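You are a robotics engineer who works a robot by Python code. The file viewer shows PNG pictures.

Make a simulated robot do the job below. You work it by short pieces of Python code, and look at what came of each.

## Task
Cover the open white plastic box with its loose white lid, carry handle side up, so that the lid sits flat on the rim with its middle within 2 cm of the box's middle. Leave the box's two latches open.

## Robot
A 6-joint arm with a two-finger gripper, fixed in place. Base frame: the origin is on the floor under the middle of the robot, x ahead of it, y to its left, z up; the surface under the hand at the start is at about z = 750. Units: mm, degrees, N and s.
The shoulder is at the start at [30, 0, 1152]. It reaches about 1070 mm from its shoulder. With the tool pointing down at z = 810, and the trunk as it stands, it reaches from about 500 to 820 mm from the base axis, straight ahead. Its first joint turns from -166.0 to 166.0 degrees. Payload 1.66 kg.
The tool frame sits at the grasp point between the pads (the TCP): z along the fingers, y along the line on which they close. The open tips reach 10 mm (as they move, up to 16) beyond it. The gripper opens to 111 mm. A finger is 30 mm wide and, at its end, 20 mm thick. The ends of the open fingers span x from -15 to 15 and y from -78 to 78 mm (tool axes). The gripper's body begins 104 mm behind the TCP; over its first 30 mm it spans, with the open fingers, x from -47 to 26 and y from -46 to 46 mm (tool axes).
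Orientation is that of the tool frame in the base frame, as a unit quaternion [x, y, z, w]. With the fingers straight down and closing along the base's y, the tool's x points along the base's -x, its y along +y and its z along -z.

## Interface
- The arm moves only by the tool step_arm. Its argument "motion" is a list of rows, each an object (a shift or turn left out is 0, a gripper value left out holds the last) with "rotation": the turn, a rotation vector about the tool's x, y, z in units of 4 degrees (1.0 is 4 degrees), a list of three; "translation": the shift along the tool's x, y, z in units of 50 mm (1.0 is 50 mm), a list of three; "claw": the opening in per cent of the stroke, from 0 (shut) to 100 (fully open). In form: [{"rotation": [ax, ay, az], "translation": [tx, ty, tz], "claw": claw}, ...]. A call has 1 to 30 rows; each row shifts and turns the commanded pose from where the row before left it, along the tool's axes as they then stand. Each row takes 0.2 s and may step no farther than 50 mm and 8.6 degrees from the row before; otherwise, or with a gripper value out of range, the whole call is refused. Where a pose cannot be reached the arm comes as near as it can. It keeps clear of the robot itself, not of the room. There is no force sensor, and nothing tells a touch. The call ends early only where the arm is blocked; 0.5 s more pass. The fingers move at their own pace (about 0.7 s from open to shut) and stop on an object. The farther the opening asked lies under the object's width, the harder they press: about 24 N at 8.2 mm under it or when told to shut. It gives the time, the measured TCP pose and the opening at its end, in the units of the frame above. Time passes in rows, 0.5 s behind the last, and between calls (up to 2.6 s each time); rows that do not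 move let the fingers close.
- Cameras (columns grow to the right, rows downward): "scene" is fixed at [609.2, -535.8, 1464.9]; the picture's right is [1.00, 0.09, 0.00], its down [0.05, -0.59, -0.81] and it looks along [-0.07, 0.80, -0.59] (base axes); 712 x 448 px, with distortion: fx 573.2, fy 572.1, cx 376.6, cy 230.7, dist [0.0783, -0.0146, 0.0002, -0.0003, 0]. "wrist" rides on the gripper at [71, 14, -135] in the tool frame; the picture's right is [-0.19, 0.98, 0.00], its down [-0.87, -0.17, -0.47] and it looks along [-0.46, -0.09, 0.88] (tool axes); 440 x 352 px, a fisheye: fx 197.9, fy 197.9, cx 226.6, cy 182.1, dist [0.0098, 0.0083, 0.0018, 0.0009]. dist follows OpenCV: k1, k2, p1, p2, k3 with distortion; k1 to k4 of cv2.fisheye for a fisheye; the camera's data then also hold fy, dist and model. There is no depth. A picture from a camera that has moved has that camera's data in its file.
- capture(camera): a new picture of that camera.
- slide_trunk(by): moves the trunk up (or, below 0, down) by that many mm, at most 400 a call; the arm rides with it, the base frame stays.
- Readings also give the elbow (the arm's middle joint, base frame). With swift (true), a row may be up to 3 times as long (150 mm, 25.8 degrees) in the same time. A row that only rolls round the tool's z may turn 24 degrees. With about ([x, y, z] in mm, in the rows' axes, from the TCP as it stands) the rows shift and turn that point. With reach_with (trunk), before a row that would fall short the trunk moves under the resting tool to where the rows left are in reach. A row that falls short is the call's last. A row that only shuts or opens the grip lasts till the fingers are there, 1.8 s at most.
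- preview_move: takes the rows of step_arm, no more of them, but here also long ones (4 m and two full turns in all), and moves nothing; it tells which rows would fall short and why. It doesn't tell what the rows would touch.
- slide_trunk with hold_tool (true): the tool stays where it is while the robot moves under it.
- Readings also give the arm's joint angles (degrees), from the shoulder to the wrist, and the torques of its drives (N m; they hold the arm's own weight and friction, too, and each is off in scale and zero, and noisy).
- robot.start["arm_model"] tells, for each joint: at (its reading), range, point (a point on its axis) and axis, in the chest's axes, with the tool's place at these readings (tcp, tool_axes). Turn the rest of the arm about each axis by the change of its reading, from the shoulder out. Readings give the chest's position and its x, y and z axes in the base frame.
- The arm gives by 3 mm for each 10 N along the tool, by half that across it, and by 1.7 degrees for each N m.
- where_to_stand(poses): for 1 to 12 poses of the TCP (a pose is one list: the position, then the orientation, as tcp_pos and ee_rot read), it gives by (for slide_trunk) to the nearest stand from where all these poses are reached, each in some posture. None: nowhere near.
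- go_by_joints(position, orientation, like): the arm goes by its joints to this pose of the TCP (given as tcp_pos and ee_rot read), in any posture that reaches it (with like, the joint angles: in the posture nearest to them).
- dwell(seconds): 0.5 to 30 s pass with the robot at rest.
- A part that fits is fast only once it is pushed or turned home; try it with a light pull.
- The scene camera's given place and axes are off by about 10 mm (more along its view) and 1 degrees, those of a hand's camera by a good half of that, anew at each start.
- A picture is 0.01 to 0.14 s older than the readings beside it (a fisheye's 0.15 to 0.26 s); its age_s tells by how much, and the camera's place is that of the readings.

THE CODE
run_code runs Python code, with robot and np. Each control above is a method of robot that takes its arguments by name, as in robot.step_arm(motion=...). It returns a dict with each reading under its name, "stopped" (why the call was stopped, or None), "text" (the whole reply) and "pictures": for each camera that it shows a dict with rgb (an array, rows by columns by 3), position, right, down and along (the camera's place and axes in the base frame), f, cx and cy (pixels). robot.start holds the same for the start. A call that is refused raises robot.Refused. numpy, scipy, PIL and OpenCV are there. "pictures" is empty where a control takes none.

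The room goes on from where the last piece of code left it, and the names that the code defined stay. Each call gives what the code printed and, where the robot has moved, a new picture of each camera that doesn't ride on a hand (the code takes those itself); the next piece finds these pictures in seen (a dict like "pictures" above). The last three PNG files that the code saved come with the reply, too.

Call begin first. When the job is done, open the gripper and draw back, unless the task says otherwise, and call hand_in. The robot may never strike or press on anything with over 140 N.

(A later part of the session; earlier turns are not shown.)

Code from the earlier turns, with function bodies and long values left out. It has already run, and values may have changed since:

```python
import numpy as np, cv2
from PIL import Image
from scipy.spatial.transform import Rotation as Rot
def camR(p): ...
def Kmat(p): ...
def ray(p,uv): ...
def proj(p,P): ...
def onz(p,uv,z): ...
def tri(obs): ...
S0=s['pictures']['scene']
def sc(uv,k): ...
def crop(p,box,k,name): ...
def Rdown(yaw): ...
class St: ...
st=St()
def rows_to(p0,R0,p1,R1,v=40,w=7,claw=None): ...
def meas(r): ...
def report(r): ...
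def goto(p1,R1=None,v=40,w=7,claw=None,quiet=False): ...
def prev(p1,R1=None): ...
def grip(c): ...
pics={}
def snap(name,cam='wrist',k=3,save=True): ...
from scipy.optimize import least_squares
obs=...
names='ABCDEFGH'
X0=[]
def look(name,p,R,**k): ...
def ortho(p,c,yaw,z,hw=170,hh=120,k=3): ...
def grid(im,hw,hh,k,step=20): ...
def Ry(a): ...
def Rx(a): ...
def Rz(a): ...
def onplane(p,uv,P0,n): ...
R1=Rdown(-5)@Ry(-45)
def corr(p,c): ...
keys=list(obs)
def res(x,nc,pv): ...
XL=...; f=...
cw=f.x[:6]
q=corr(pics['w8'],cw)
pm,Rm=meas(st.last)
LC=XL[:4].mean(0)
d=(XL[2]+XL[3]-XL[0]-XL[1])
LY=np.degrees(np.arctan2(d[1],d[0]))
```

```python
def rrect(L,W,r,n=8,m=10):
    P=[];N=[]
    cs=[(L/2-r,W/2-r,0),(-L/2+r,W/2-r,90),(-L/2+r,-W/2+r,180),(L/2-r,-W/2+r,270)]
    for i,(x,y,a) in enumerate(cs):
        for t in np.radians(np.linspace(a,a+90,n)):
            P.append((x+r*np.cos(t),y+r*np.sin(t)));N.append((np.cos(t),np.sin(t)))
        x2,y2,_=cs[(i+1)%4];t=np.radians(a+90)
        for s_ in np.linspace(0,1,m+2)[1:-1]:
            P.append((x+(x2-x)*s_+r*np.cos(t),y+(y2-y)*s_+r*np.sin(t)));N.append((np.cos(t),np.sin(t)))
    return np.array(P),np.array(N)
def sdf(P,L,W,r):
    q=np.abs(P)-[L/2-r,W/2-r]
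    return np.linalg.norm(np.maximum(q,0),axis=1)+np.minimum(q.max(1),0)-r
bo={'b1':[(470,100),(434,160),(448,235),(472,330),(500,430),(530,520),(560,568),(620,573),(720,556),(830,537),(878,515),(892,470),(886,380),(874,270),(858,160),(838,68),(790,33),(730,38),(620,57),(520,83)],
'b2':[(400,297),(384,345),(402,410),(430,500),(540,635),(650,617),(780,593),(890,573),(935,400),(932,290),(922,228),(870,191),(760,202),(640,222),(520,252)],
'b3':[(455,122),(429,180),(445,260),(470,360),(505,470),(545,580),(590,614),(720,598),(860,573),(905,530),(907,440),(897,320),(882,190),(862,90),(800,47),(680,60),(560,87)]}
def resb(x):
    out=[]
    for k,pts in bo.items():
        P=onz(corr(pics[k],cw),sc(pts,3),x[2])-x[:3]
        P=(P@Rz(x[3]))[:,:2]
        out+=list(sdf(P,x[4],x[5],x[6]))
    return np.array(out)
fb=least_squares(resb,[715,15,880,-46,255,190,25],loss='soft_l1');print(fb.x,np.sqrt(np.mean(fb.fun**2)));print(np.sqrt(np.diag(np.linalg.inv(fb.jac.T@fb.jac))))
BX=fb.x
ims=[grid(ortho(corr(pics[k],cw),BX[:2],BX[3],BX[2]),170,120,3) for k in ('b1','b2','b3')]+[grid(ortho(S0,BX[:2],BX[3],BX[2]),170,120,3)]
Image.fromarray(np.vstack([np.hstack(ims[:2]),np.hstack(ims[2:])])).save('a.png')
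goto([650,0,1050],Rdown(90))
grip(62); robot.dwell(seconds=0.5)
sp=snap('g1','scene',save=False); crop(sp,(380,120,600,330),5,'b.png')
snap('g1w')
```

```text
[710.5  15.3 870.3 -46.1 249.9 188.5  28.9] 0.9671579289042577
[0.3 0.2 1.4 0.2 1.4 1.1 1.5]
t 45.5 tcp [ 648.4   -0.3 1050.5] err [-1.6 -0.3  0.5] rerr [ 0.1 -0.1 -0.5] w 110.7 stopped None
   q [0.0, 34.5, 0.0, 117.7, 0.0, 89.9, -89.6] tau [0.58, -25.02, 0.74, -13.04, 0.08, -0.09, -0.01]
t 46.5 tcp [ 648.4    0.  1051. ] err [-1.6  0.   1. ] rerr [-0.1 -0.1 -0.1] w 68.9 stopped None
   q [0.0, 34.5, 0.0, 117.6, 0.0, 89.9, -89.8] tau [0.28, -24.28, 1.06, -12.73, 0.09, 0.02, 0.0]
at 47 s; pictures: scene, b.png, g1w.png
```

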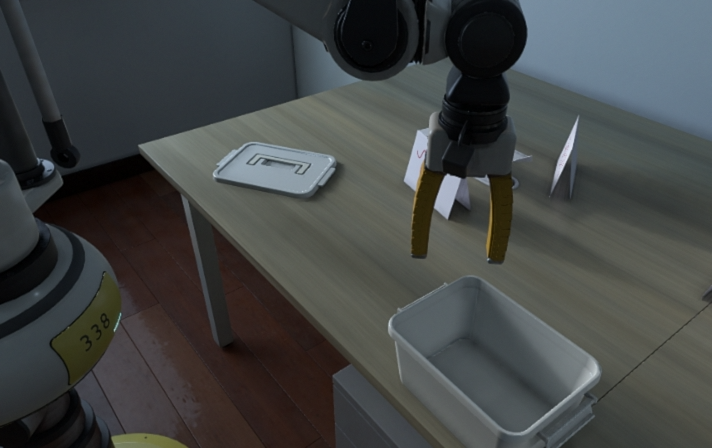

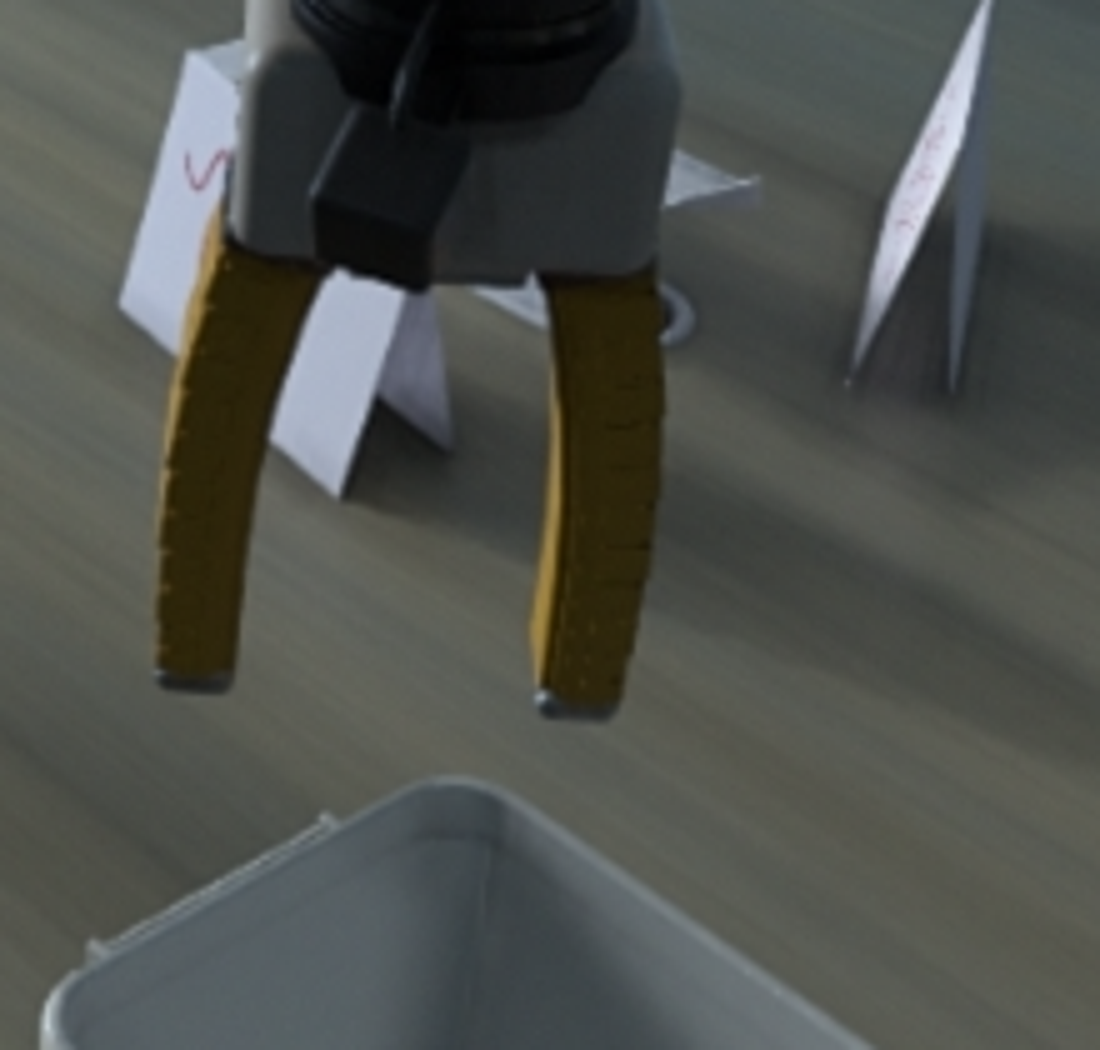

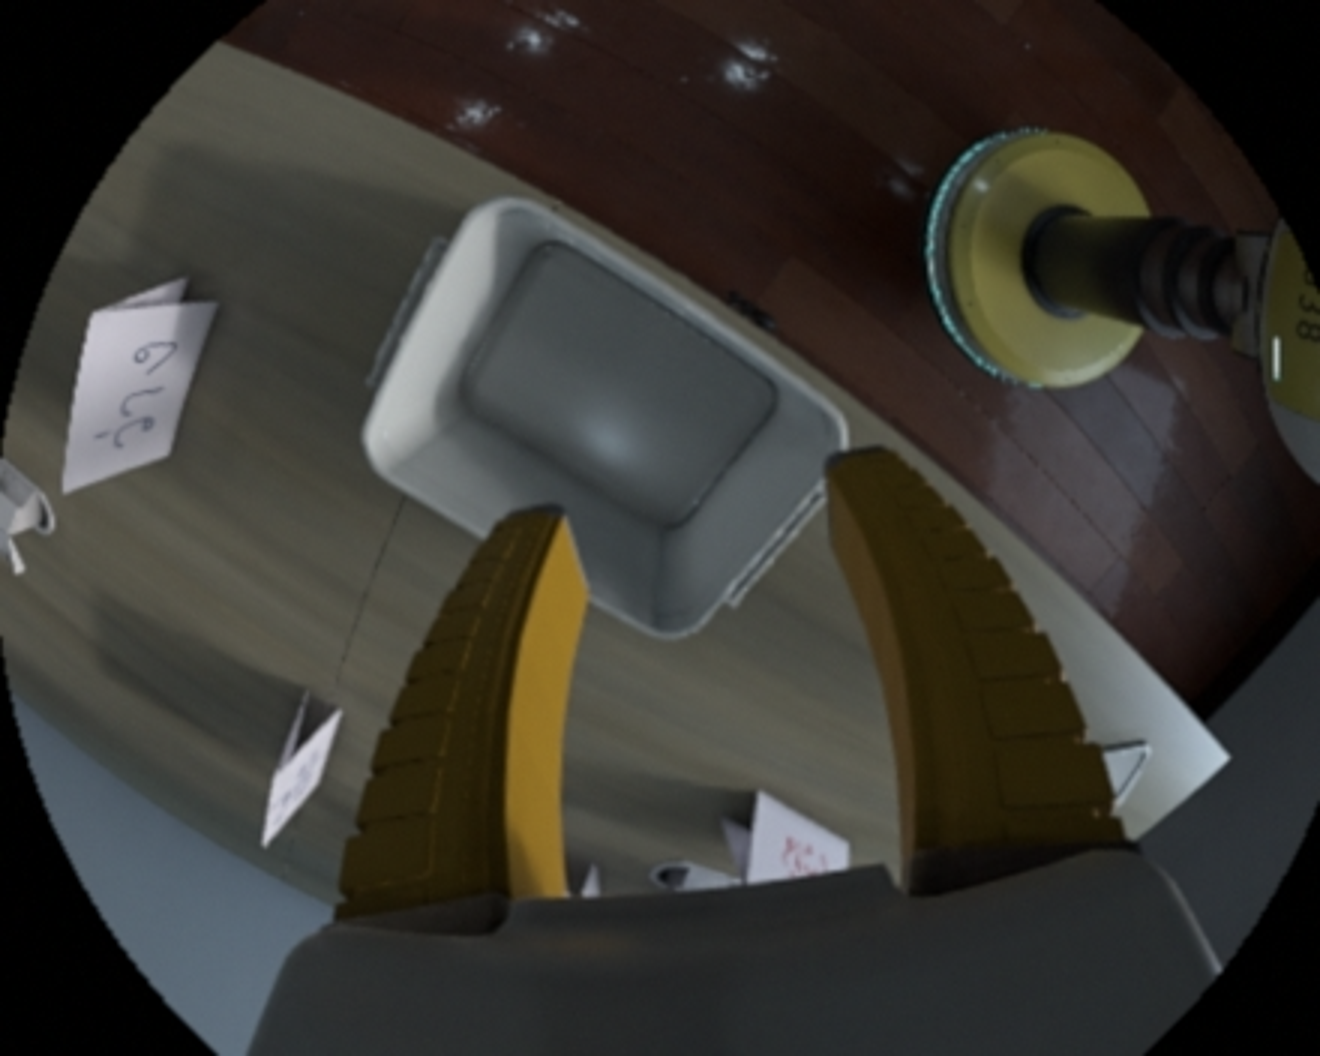

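View /workdir/runs/start0/a.png

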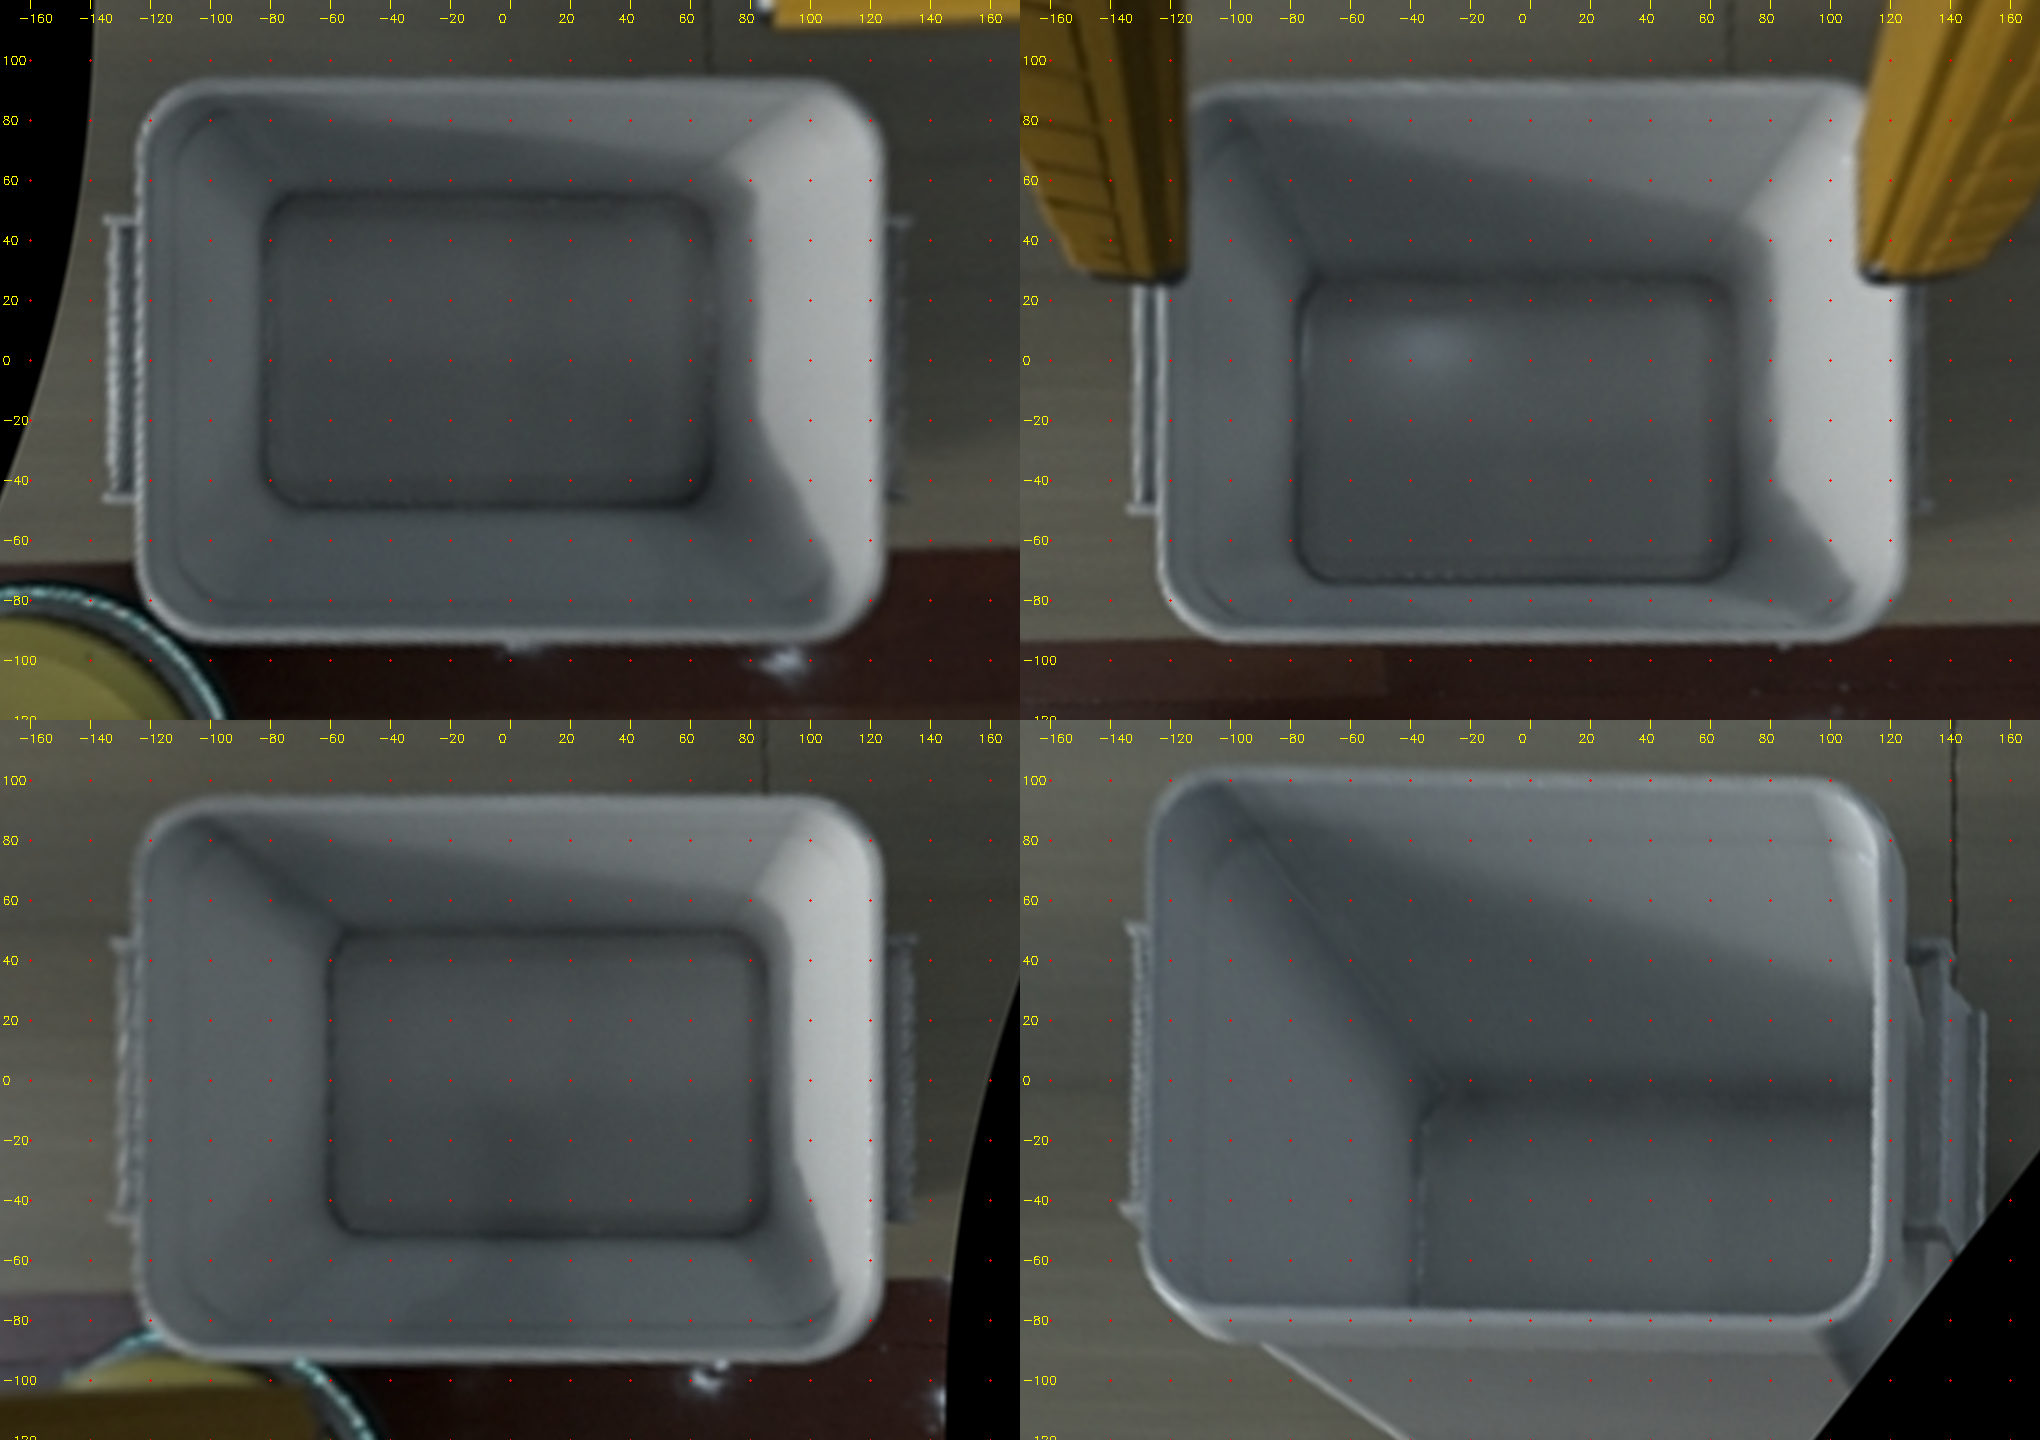

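```python
grip(100)
goto([680,50,1010],Rdown(0))
R1=Rdown(-46)@Ry(-35)
prev([675,52,950],R1)
look('b4',[675,52,950],R1)
goto([740,50,980],Rdown(-46))
look('b5',[755,62,930],Rdown(-46))
```

```text
t 48.1 tcp [ 648.4    0.  1051. ] err [-1.6  0.   1. ] rerr [-0.1 -0.1 -0.1] w 111.1 stopped None
   q [0.0, 34.5, 0.0, 117.6, 0.0, 89.9, -89.8] tau [0.62, -24.49, 0.91, -12.83, 0.09, 0.0, 0.02]
t 51.2 tcp [ 679.5   51.8 1009. ] err [-0.5  1.8 -1. ] rerr [-0.1 -0.1 -0.1] w 111.1 stopped None
   q [-4.5, 42.1, 0.0, 119.7, -0.1, 89.9, 4.6] tau [0.77, -26.96, 0.95, -12.73, 0.21, -0.1, -0.05]
every row is in reach
t 53.5 tcp [675.2  51.5 950.5] err [ 0.2 -0.5  0.5] rerr [ 0.2 -0.1 -0.1] w 111.1 stopped None
   q [-15.8, 42.7, 0.0, 142.1, -31.6, 74.1, 66.6] tau [0.67, -24.36, 1.03, -10.47, -0.55, -0.31, -0.03]
t 55.4 tcp [741.4  52.5 979.5] err [ 1.4  2.5 -0.5] rerr [-0.4  0.  -0.4] w 111.1 stopped None
   q [-4.3, 53.4, 0.0, 115.1, -0.3, 90.1, 50.6] tau [1.13, -30.2, 0.79, -13.0, 0.16, -0.06, -0.03]
t 56.2 tcp [756.2  62.6 928. ] err [ 1.2  0.6 -2. ] rerr [-0.3 -0.1 -0.4] w 111.1 stopped None
   q [-5.1, 59.7, 0.0, 118.0, -0.4, 90.0, 51.4] tau [0.79, -31.52, 1.02, -12.4, 0.16, -0.1, -0.05]
at 57 s; pictures: scene, b4.png, b5.png
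```

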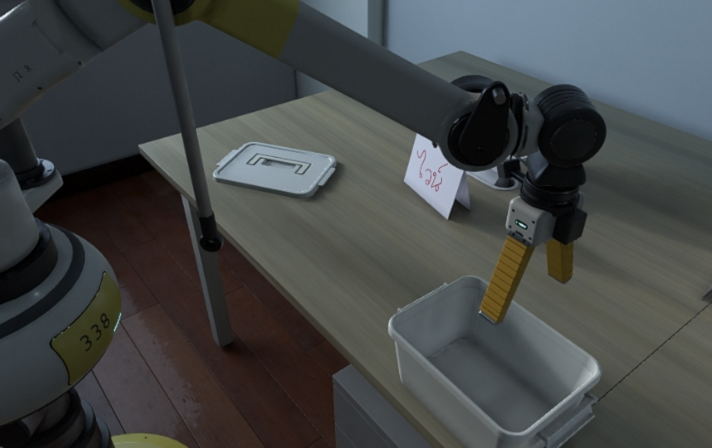

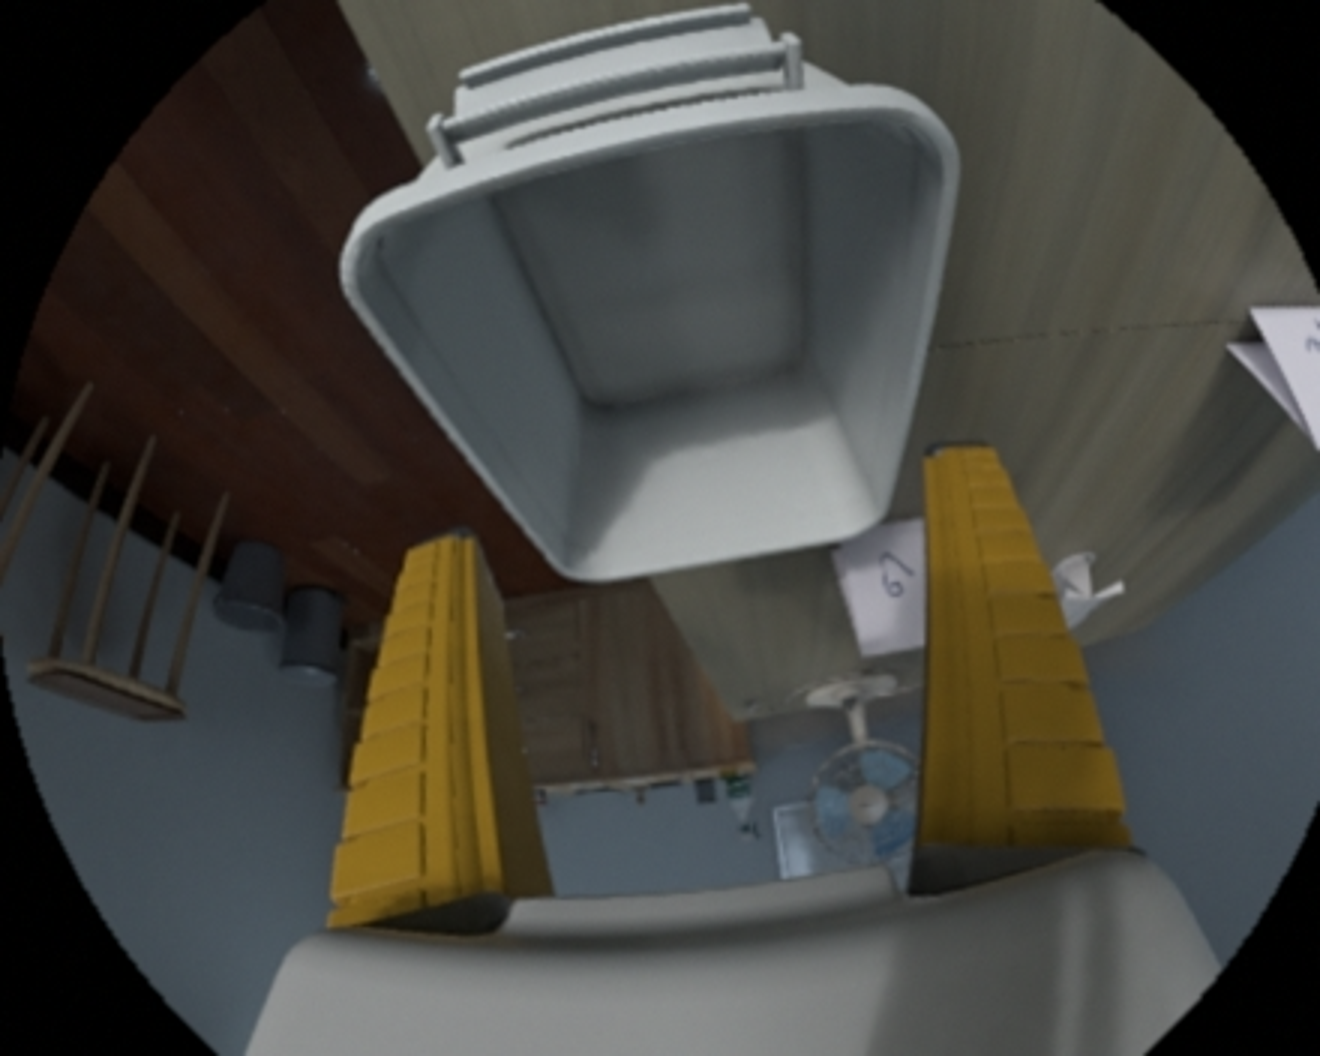

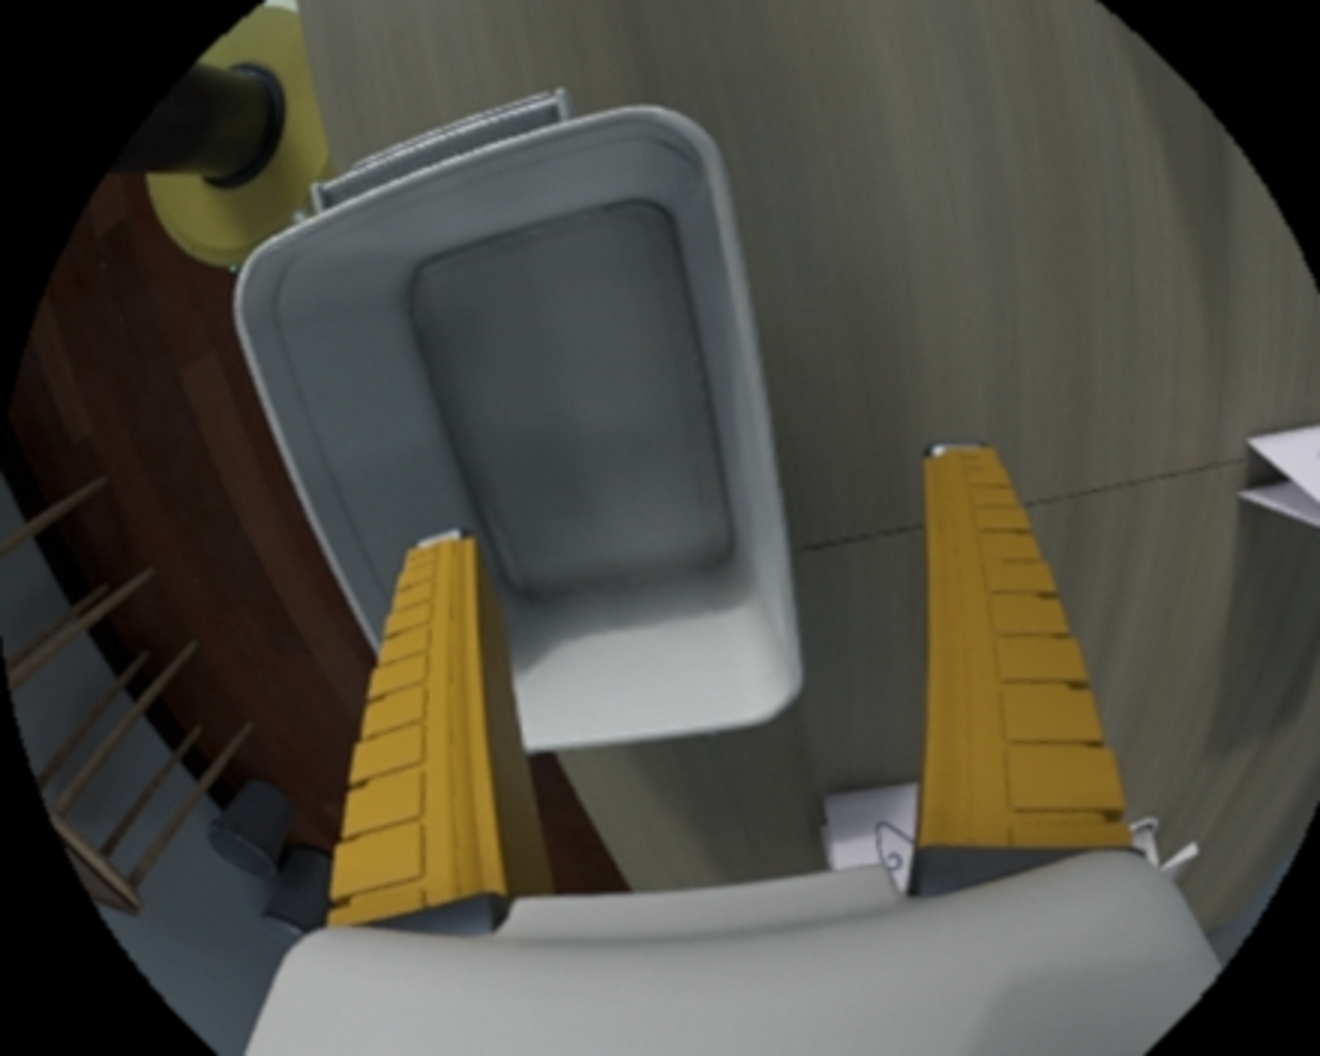

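```python
bo['b4']=[(343,285),(390,362),(450,442),(520,530),(590,581),(700,564),(830,545),(885,518),(910,420),(935,310),(958,190)]
bo['b5']=[(262,245),(235,305),(255,390),(300,500),(360,630),(560,747),(680,735),(765,722),(802,680),(790,570),(765,400),(740,250),(715,145),(650,105),(560,122),(450,160),(340,205)]
bo['g1w']=[(470,210),(510,197),(620,255),(720,325),(830,408),(665,638),(600,604),(440,513),(363,440),(410,320),(760,558)]
fb=least_squares(resb,BX,loss='soft_l1');print(fb.x,np.sqrt(np.mean(fb.fun**2)));print(fb.fun.round(1))
BX=fb.x
lo={'w1':[(440,135),(411,185),(440,300),(480,430),(520,535),(560,570),(810,530),(844,480),(830,330),(805,190),(775,85),(720,60)],
'w4b':[(345,235),(316,300),(420,198),(560,148),(720,112),(880,98),(960,108),(998,165),(1008,230),(560,655),(700,630),(850,603)],
'w3':[(290,267),(264,325),(290,430),(340,540),(680,128),(760,142),(802,200),(830,400),(850,600),(850,720),(790,755)],
'w5':[(440,108),(409,180),(445,320),(500,490),(570,665),(620,695),(910,645),(995,400),(985,250),(955,70),(890,12)],
'w6':[(360,388),(338,440),(480,280),(620,180),(760,98),(850,66),(915,100),(1060,430),(1050,495),(850,615),(720,680),(610,727),(545,695)]}
def resl(x):
    out=[]
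    for k,pts in lo.items():
        P=onz(corr(pics[k],cw),sc(pts,3),x[2])-x[:3]
        P=(P@Rz(x[3]))[:,:2]
        out+=list(sdf(P,x[4],x[5],x[6]))
    return np.array(out)
fl=least_squares(resl,[247,640,763,-12.7,255,190,25],loss='soft_l1');print(fl.x,np.sqrt(np.mean(fl.fun**2)))
goto([740,60,1010],Rdown(-46))
goto([560,420,1020],Rdown(-30))
goto([270,690,960],Rdown(LY))
grip(70)
uL=Rz(LY)[:,0];vL=Rz(LY)[:,1]
G=LC+vL*63.5
look('w9',[G[0],G[1],805],Rdown(LY))
```

```text
[710.2  14.9 873.8 -46.  246.6 186.   28.3] 1.2352954314998088
[ 0.4 -1.2 -0.1  0.3  0.8 -0.  -0.  -0.1 -0.4 -0.7 -0.3  0.5  0.5  0.4  0.6  1.   1.2  0.3  0.5  0.5  0.5 -0.8 -0.8  1.  -0.1 -1.3 -3.  -3.3 -3.1
 -0.4  0.2  0.3  0.3  0.8  0.8  1.3  0.7  1.6  2.4  1.4 -0.2  0.2  0.8  0.1 -2.  -0.7 -1.1 -0.4 -0.6 -0.2  0.4  0.1  0.  -0.1  0.3  0.6 -2.8 -4.6
  0.3  0.4 -0.4  0.2  0.9 -0.3  0.7  2.5  1.7  3.  -0.6  0.4  1.1 -0.7 -1.2 -1.4 -0.9 -0.2  0.2  0.1 -0.8 -0.6  1.3 -0.9 -0.4 -1.8 -2.5 -0.6 -2.5
  0.1  0.5  1.  -0.6]
[246.6 639.9 761.7 -12.6 255.4 192.5  29.3] 1.4496961279860492
t 57.7 tcp [ 739.5   58.4 1010.8] err [-0.5 -1.6  0.8] rerr [-0.3 -0.2 -0.2] w 111.1 stopped None
   q [-4.8, 51.0, 0.0, 111.8, -0.3, 89.8, 51.2] tau [0.13, -30.23, 0.78, -13.12, 0.04, 0.1, -0.03]
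t 60.4 tcp [ 559.4  421.5 1019.2] err [-0.6  1.5 -0.8] rerr [-0.5 -0.1 -0.2] w 111.1 stopped None
   q [-38.7, 45.0, 0.0, 115.4, -0.5, 90.2, 68.9] tau [0.25, -28.36, 1.06, -12.66, 0.2, -0.06, -0.06]
t 63.1 tcp [271.4 692.6 959.6] err [ 1.4  2.6 -0.4] rerr [-0.1  0.  -0.3] w 111.1 stopped None
   q [-70.8, 58.1, 0.0, 114.0, -0.1, 90.1, 83.9] tau [0.46, -31.52, 0.84, -13.06, 0.23, -0.04, -0.07]
t 63.8 tcp [271.6 692.5 959.7] err [ 1.6  2.5 -0.3] rerr [-0.1  0.  -0.3] w 78.4 stopped None
   q [-70.8, 58.0, 0.0, 114.0, 0.0, 90.1, 83.9] tau [0.69, -31.39, 0.84, -13.24, 0.16, -0.05, -0.03]
t 65.1 tcp [264.3 701.7 805.7] err [3.4 0.2 0.7] rerr [-0.1  0.  -0.3] w 78.4 stopped None
   q [-71.5, 74.0, 0.0, 125.8, 0.0, 90.1, 84.7] tau [0.18, -32.58, 0.82, -11.85, 0.2, -0.08, -0.03]
at 66 s; pictures: scene, w9.png
```

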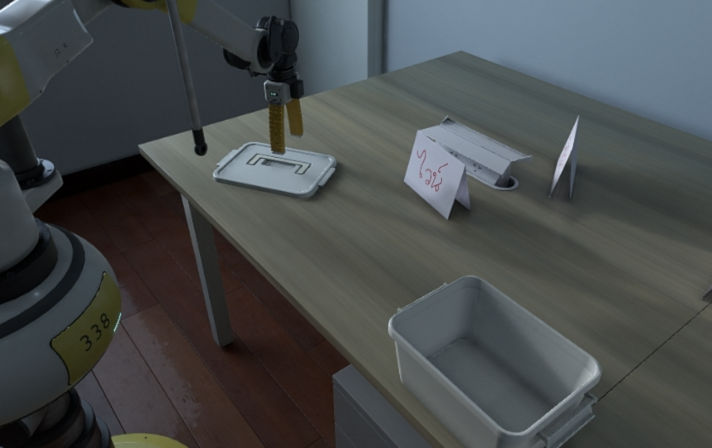

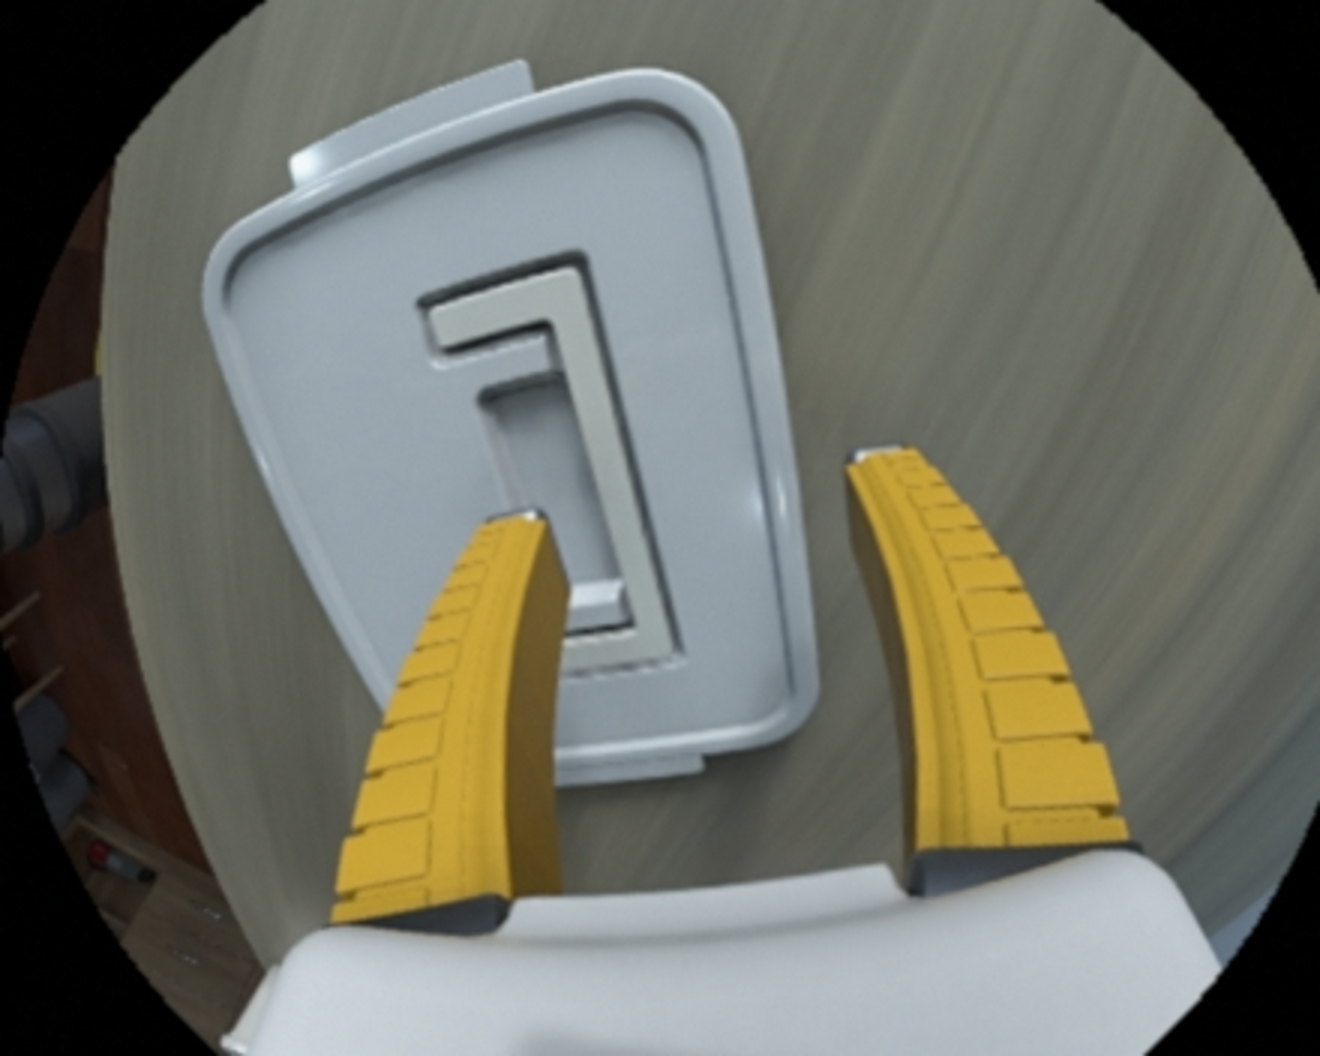

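```python
def cur():
    r=robot.dwell(seconds=0.5); st.last=r; return meas(r)
def tipinfo(name,uvs):
    q=corr(pics[name],cw);pm,Rm=meas(st.last)
    for uv in uvs:
        d=ray(q,sc(uv,3))[0]@Rm;o=(q['position']-pm)@Rm
        print(uv,o+d*(15-o[0])/d[0], o+d*(14-o[2])/d[2])
pm,Rm=cur();print(pm)
tipinfo('w9',[(545,512),(487,519),(847,457),(912,448)])
q=corr(pics['w9'],cw)
im=grid(ortho(q,LC,LY,760,k=4),170,120,4);Image.fromarray(im).save('a.png')
print('tcp in lid frame',(pm-LC)@Rz(LY))
```

```text
[264.3 702.  806. ]
(545, 512) [ 15.  -38.3   2.2] [ 10.4 -42.3  14. ]
(487, 519) [ 15.  -56.1   5.5] [ 11.8 -60.   14. ]
(847, 457) [15.  40.1  2.9] [10.7 42.6 14. ]
(912, 448) [15.  57.4  2.1] [10.4 61.6 14. ]
tcp in lid frame [ 3.2 64.7 44.3]
at 66 s; pictures: scene, a.png
```

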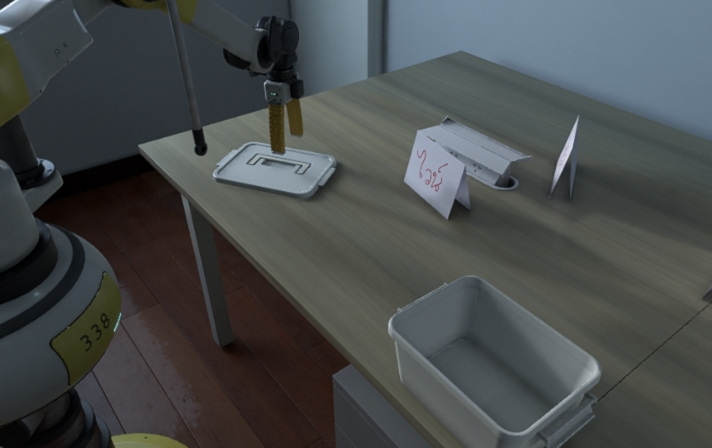

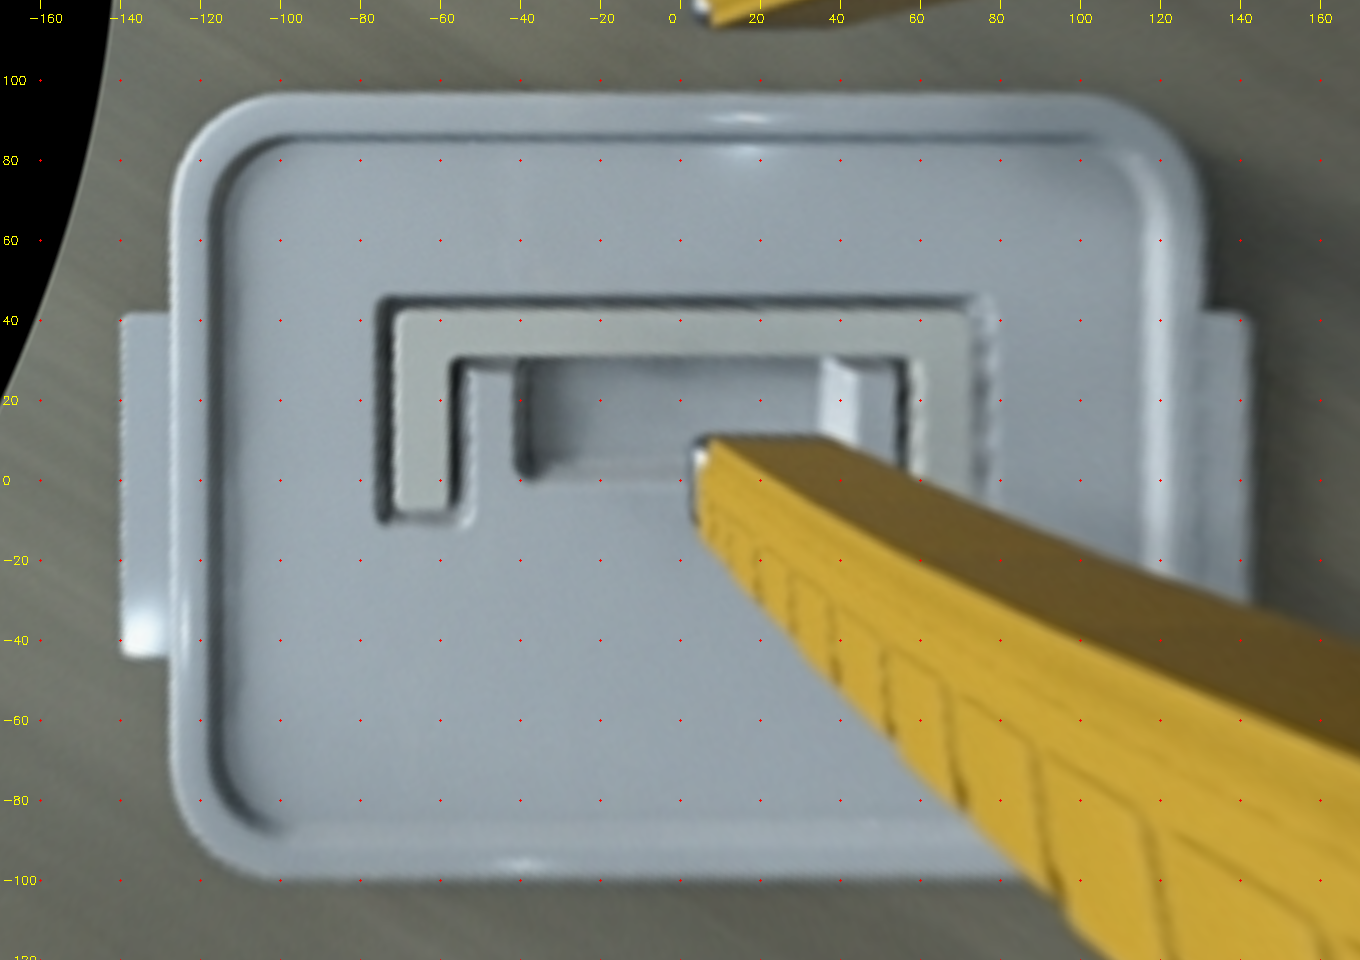

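```python
print(onz(S0,[(405,180),(447,219),(470,209)],750))
def sync():
    st.p,st.R=cur()
sync()
goto([st.p[0],st.p[1],830],Rdown(LY))
goto([440,470,830])
goto([440,470,778],v=25)
def probe(z0,z1,dz=1.5,thr=1.8):
    pm,_=cur(); e0=pm[2]-st.p[2]; t0=np.array(st.last['joint torques'])
    z=z0
    while z>=z1:
        r=goto([st.p[0],st.p[1],z],quiet=True)
        pm,_=meas(r); t=np.array(r['joint torques'])
        print('cmd %.1f meas %.1f dev %.1f'%(z,pm[2],pm[2]-z-e0),'dtau',(t-t0).round(1),'w',r['width'])
        if pm[2]-z-e0>thr or (t-t0)[1]>5: return z,pm[2]
        z-=dz
probe(776,745,2)
snap('t1')
```

```text
[[571.8 650.9 750. ]
 [670.7 495.3 750. ]
 [721.9 538.8 750. ]]
t 67.2 tcp [263.3 703.7 829.4] err [-1.   1.6 -0.6] rerr [-0.1  0.   0.1] w 78.4 stopped None
   q [-71.6, 71.3, 0.0, 124.0, 0.0, 90.0, 84.2] tau [0.53, -32.56, 1.01, -12.11, 0.12, 0.11, -0.03]
t 69.3 tcp [438.3 474.3 829.3] err [-1.7  4.3 -0.7] rerr [0.  0.  0.1] w 78.4 stopped None
   q [-49.2, 57.6, 0.0, 142.8, 0.2, 90.0, 61.7] tau [0.65, -27.44, 0.99, -9.71, 0.07, 0.07, -0.03]
t 70.4 tcp [438.1 472.8 774.3] err [-1.9  2.8 -3.7] rerr [-0.1  0.   0.2] w 78.4 stopped None
   q [-49.1, 64.3, 0.0, 147.1, 0.0, 90.0, 61.7] tau [0.02, -28.09, 0.72, -9.06, 0.09, -0.02, 0.04]
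cmd 776.0 meas 774.1 dev 1.6 dtau [-0.2  0.3  0.1  0.2 -0.   0.  -0. ] w 78.4
cmd 774.0 meas 771.1 dev 0.6 dtau [-0.5 -0.2  0.2  0.1  0.   0.1  0. ] w 78.4
cmd 772.0 meas 769.3 dev 0.8 dtau [-0.2  0.1  0.1  0.2  0.  -0.   0. ] w 78.4
cmd 770.0 meas 767.6 dev 1.1 dtau [-0.2  0.3  0.2  0.3  0.  -0.  -0. ] w 78.4
cmd 768.0 meas 765.5 dev 1.0 dtau [ 0.2 -0.1  0.2  0.1  0.  -0.1 -0.1] w 78.4
cmd 766.0 meas 765.1 dev 2.6 dtau [-0.1  1.1  0.2  0.8 -0.   0.   0. ] w 78.4
at 74 s; pictures: scene, t1.png
```

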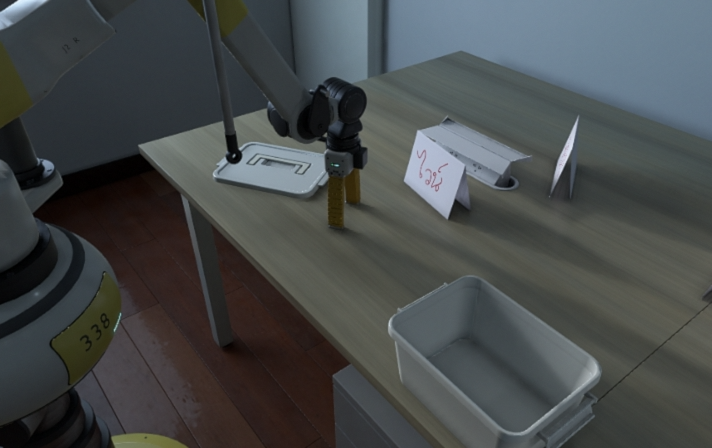

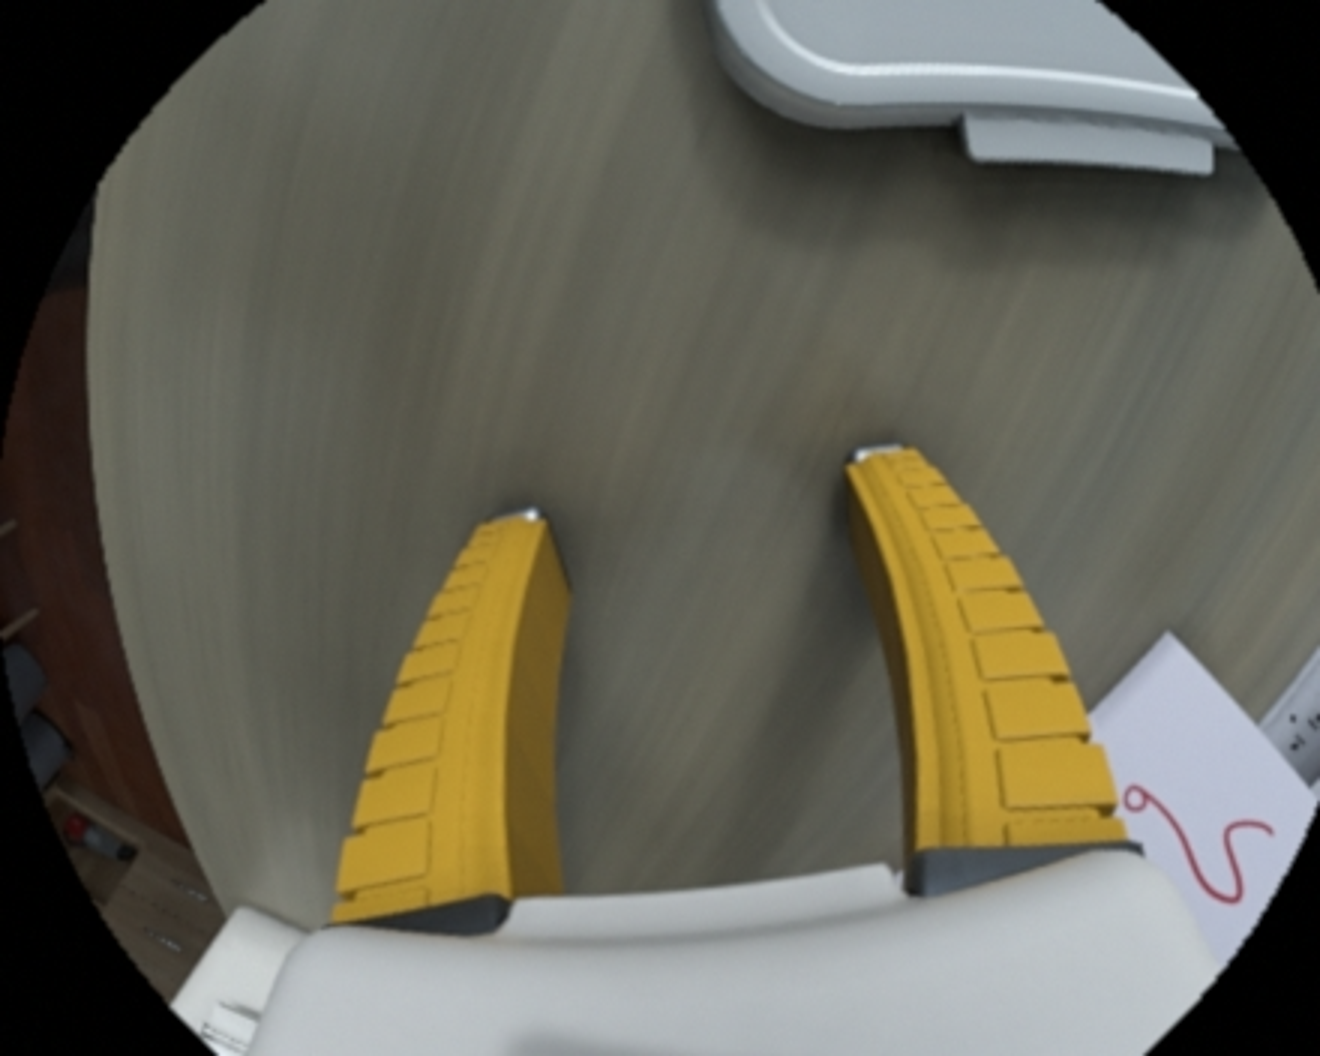

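```python
r=goto([st.p[0],st.p[1],764.5])
goto([st.p[0],st.p[1],830],v=25)
def gotoc(p,R=None,n=2,tol=0.8,**k):
    # go, then correct the residual by the measured pose
    p=np.array(p,float); R=st.R if R is None else R
    goto(p,R,quiet=True,**k)
    for i in range(n):
        pm,Rm=cur()
        if np.linalg.norm(pm-p)<tol and np.linalg.norm(Rot.from_matrix(Rm@R.T).as_rotvec(degrees=True))<0.25: break
        st.p,st.R=pm,Rm
        goto(p,R,quiet=True)
    cur(); report(st.last)
G=LC+vL*65
gotoc([G[0],G[1],830],Rdown(LY))
gotoc([G[0],G[1],786],v=20)
snap('w10')
pm,Rm=meas(st.last);print('tcp in lid frame',(pm-LC)@Rz(LY))
sp=snap('s2','scene',save=False); crop(sp,(200,100,350,210),8,'a.png')
```

```text
t 74.4 tcp [439.5 470.9 765. ] err [-0.5  0.9  0.5] rerr [-0.  -0.1  0.2] w 78.8 stopped None
   q [-49.1, 65.6, 0.0, 147.9, -0.1, 90.1, 61.7] tau [-0.62, -25.29, 0.84, -7.52, 0.48, -0.07, 0.02]
t 75.5 tcp [440.  472.7 826.4] err [ 0.   2.7 -3.6] rerr [-0.1  0.   0.2] w 78.5 stopped None
   q [-49.0, 57.7, 0.0, 143.0, 0.0, 90.1, 61.6] tau [0.22, -28.28, 1.03, -9.36, 0.09, -0.09, -0.01]
t 80.2 tcp [260.  703.8 829.4] err [-1.3  0.8 -0.6] rerr [-0.1  0.   0.1] w 78.5 stopped None
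   q [-71.8, 71.2, 0.0, 124.1, 0.0, 90.1, 84.4] tau [0.35, -32.49, 0.92, -12.26, 0.15, -0.01, 0.0]
t 83.9 tcp [261.5 702.8 784.6] err [ 0.2 -0.2 -1.4] rerr [-0.1  0.   0.1] w 78.5 stopped None
   q [-71.8, 76.3, 0.0, 126.8, 0.0, 90.1, 84.4] tau [0.56, -33.03, 0.84, -11.93, 0.14, -0.08, 0.0]
tcp in lid frame [ 0.3 64.9 22.9]
at 84 s; pictures: scene, w10.png, a.png
```

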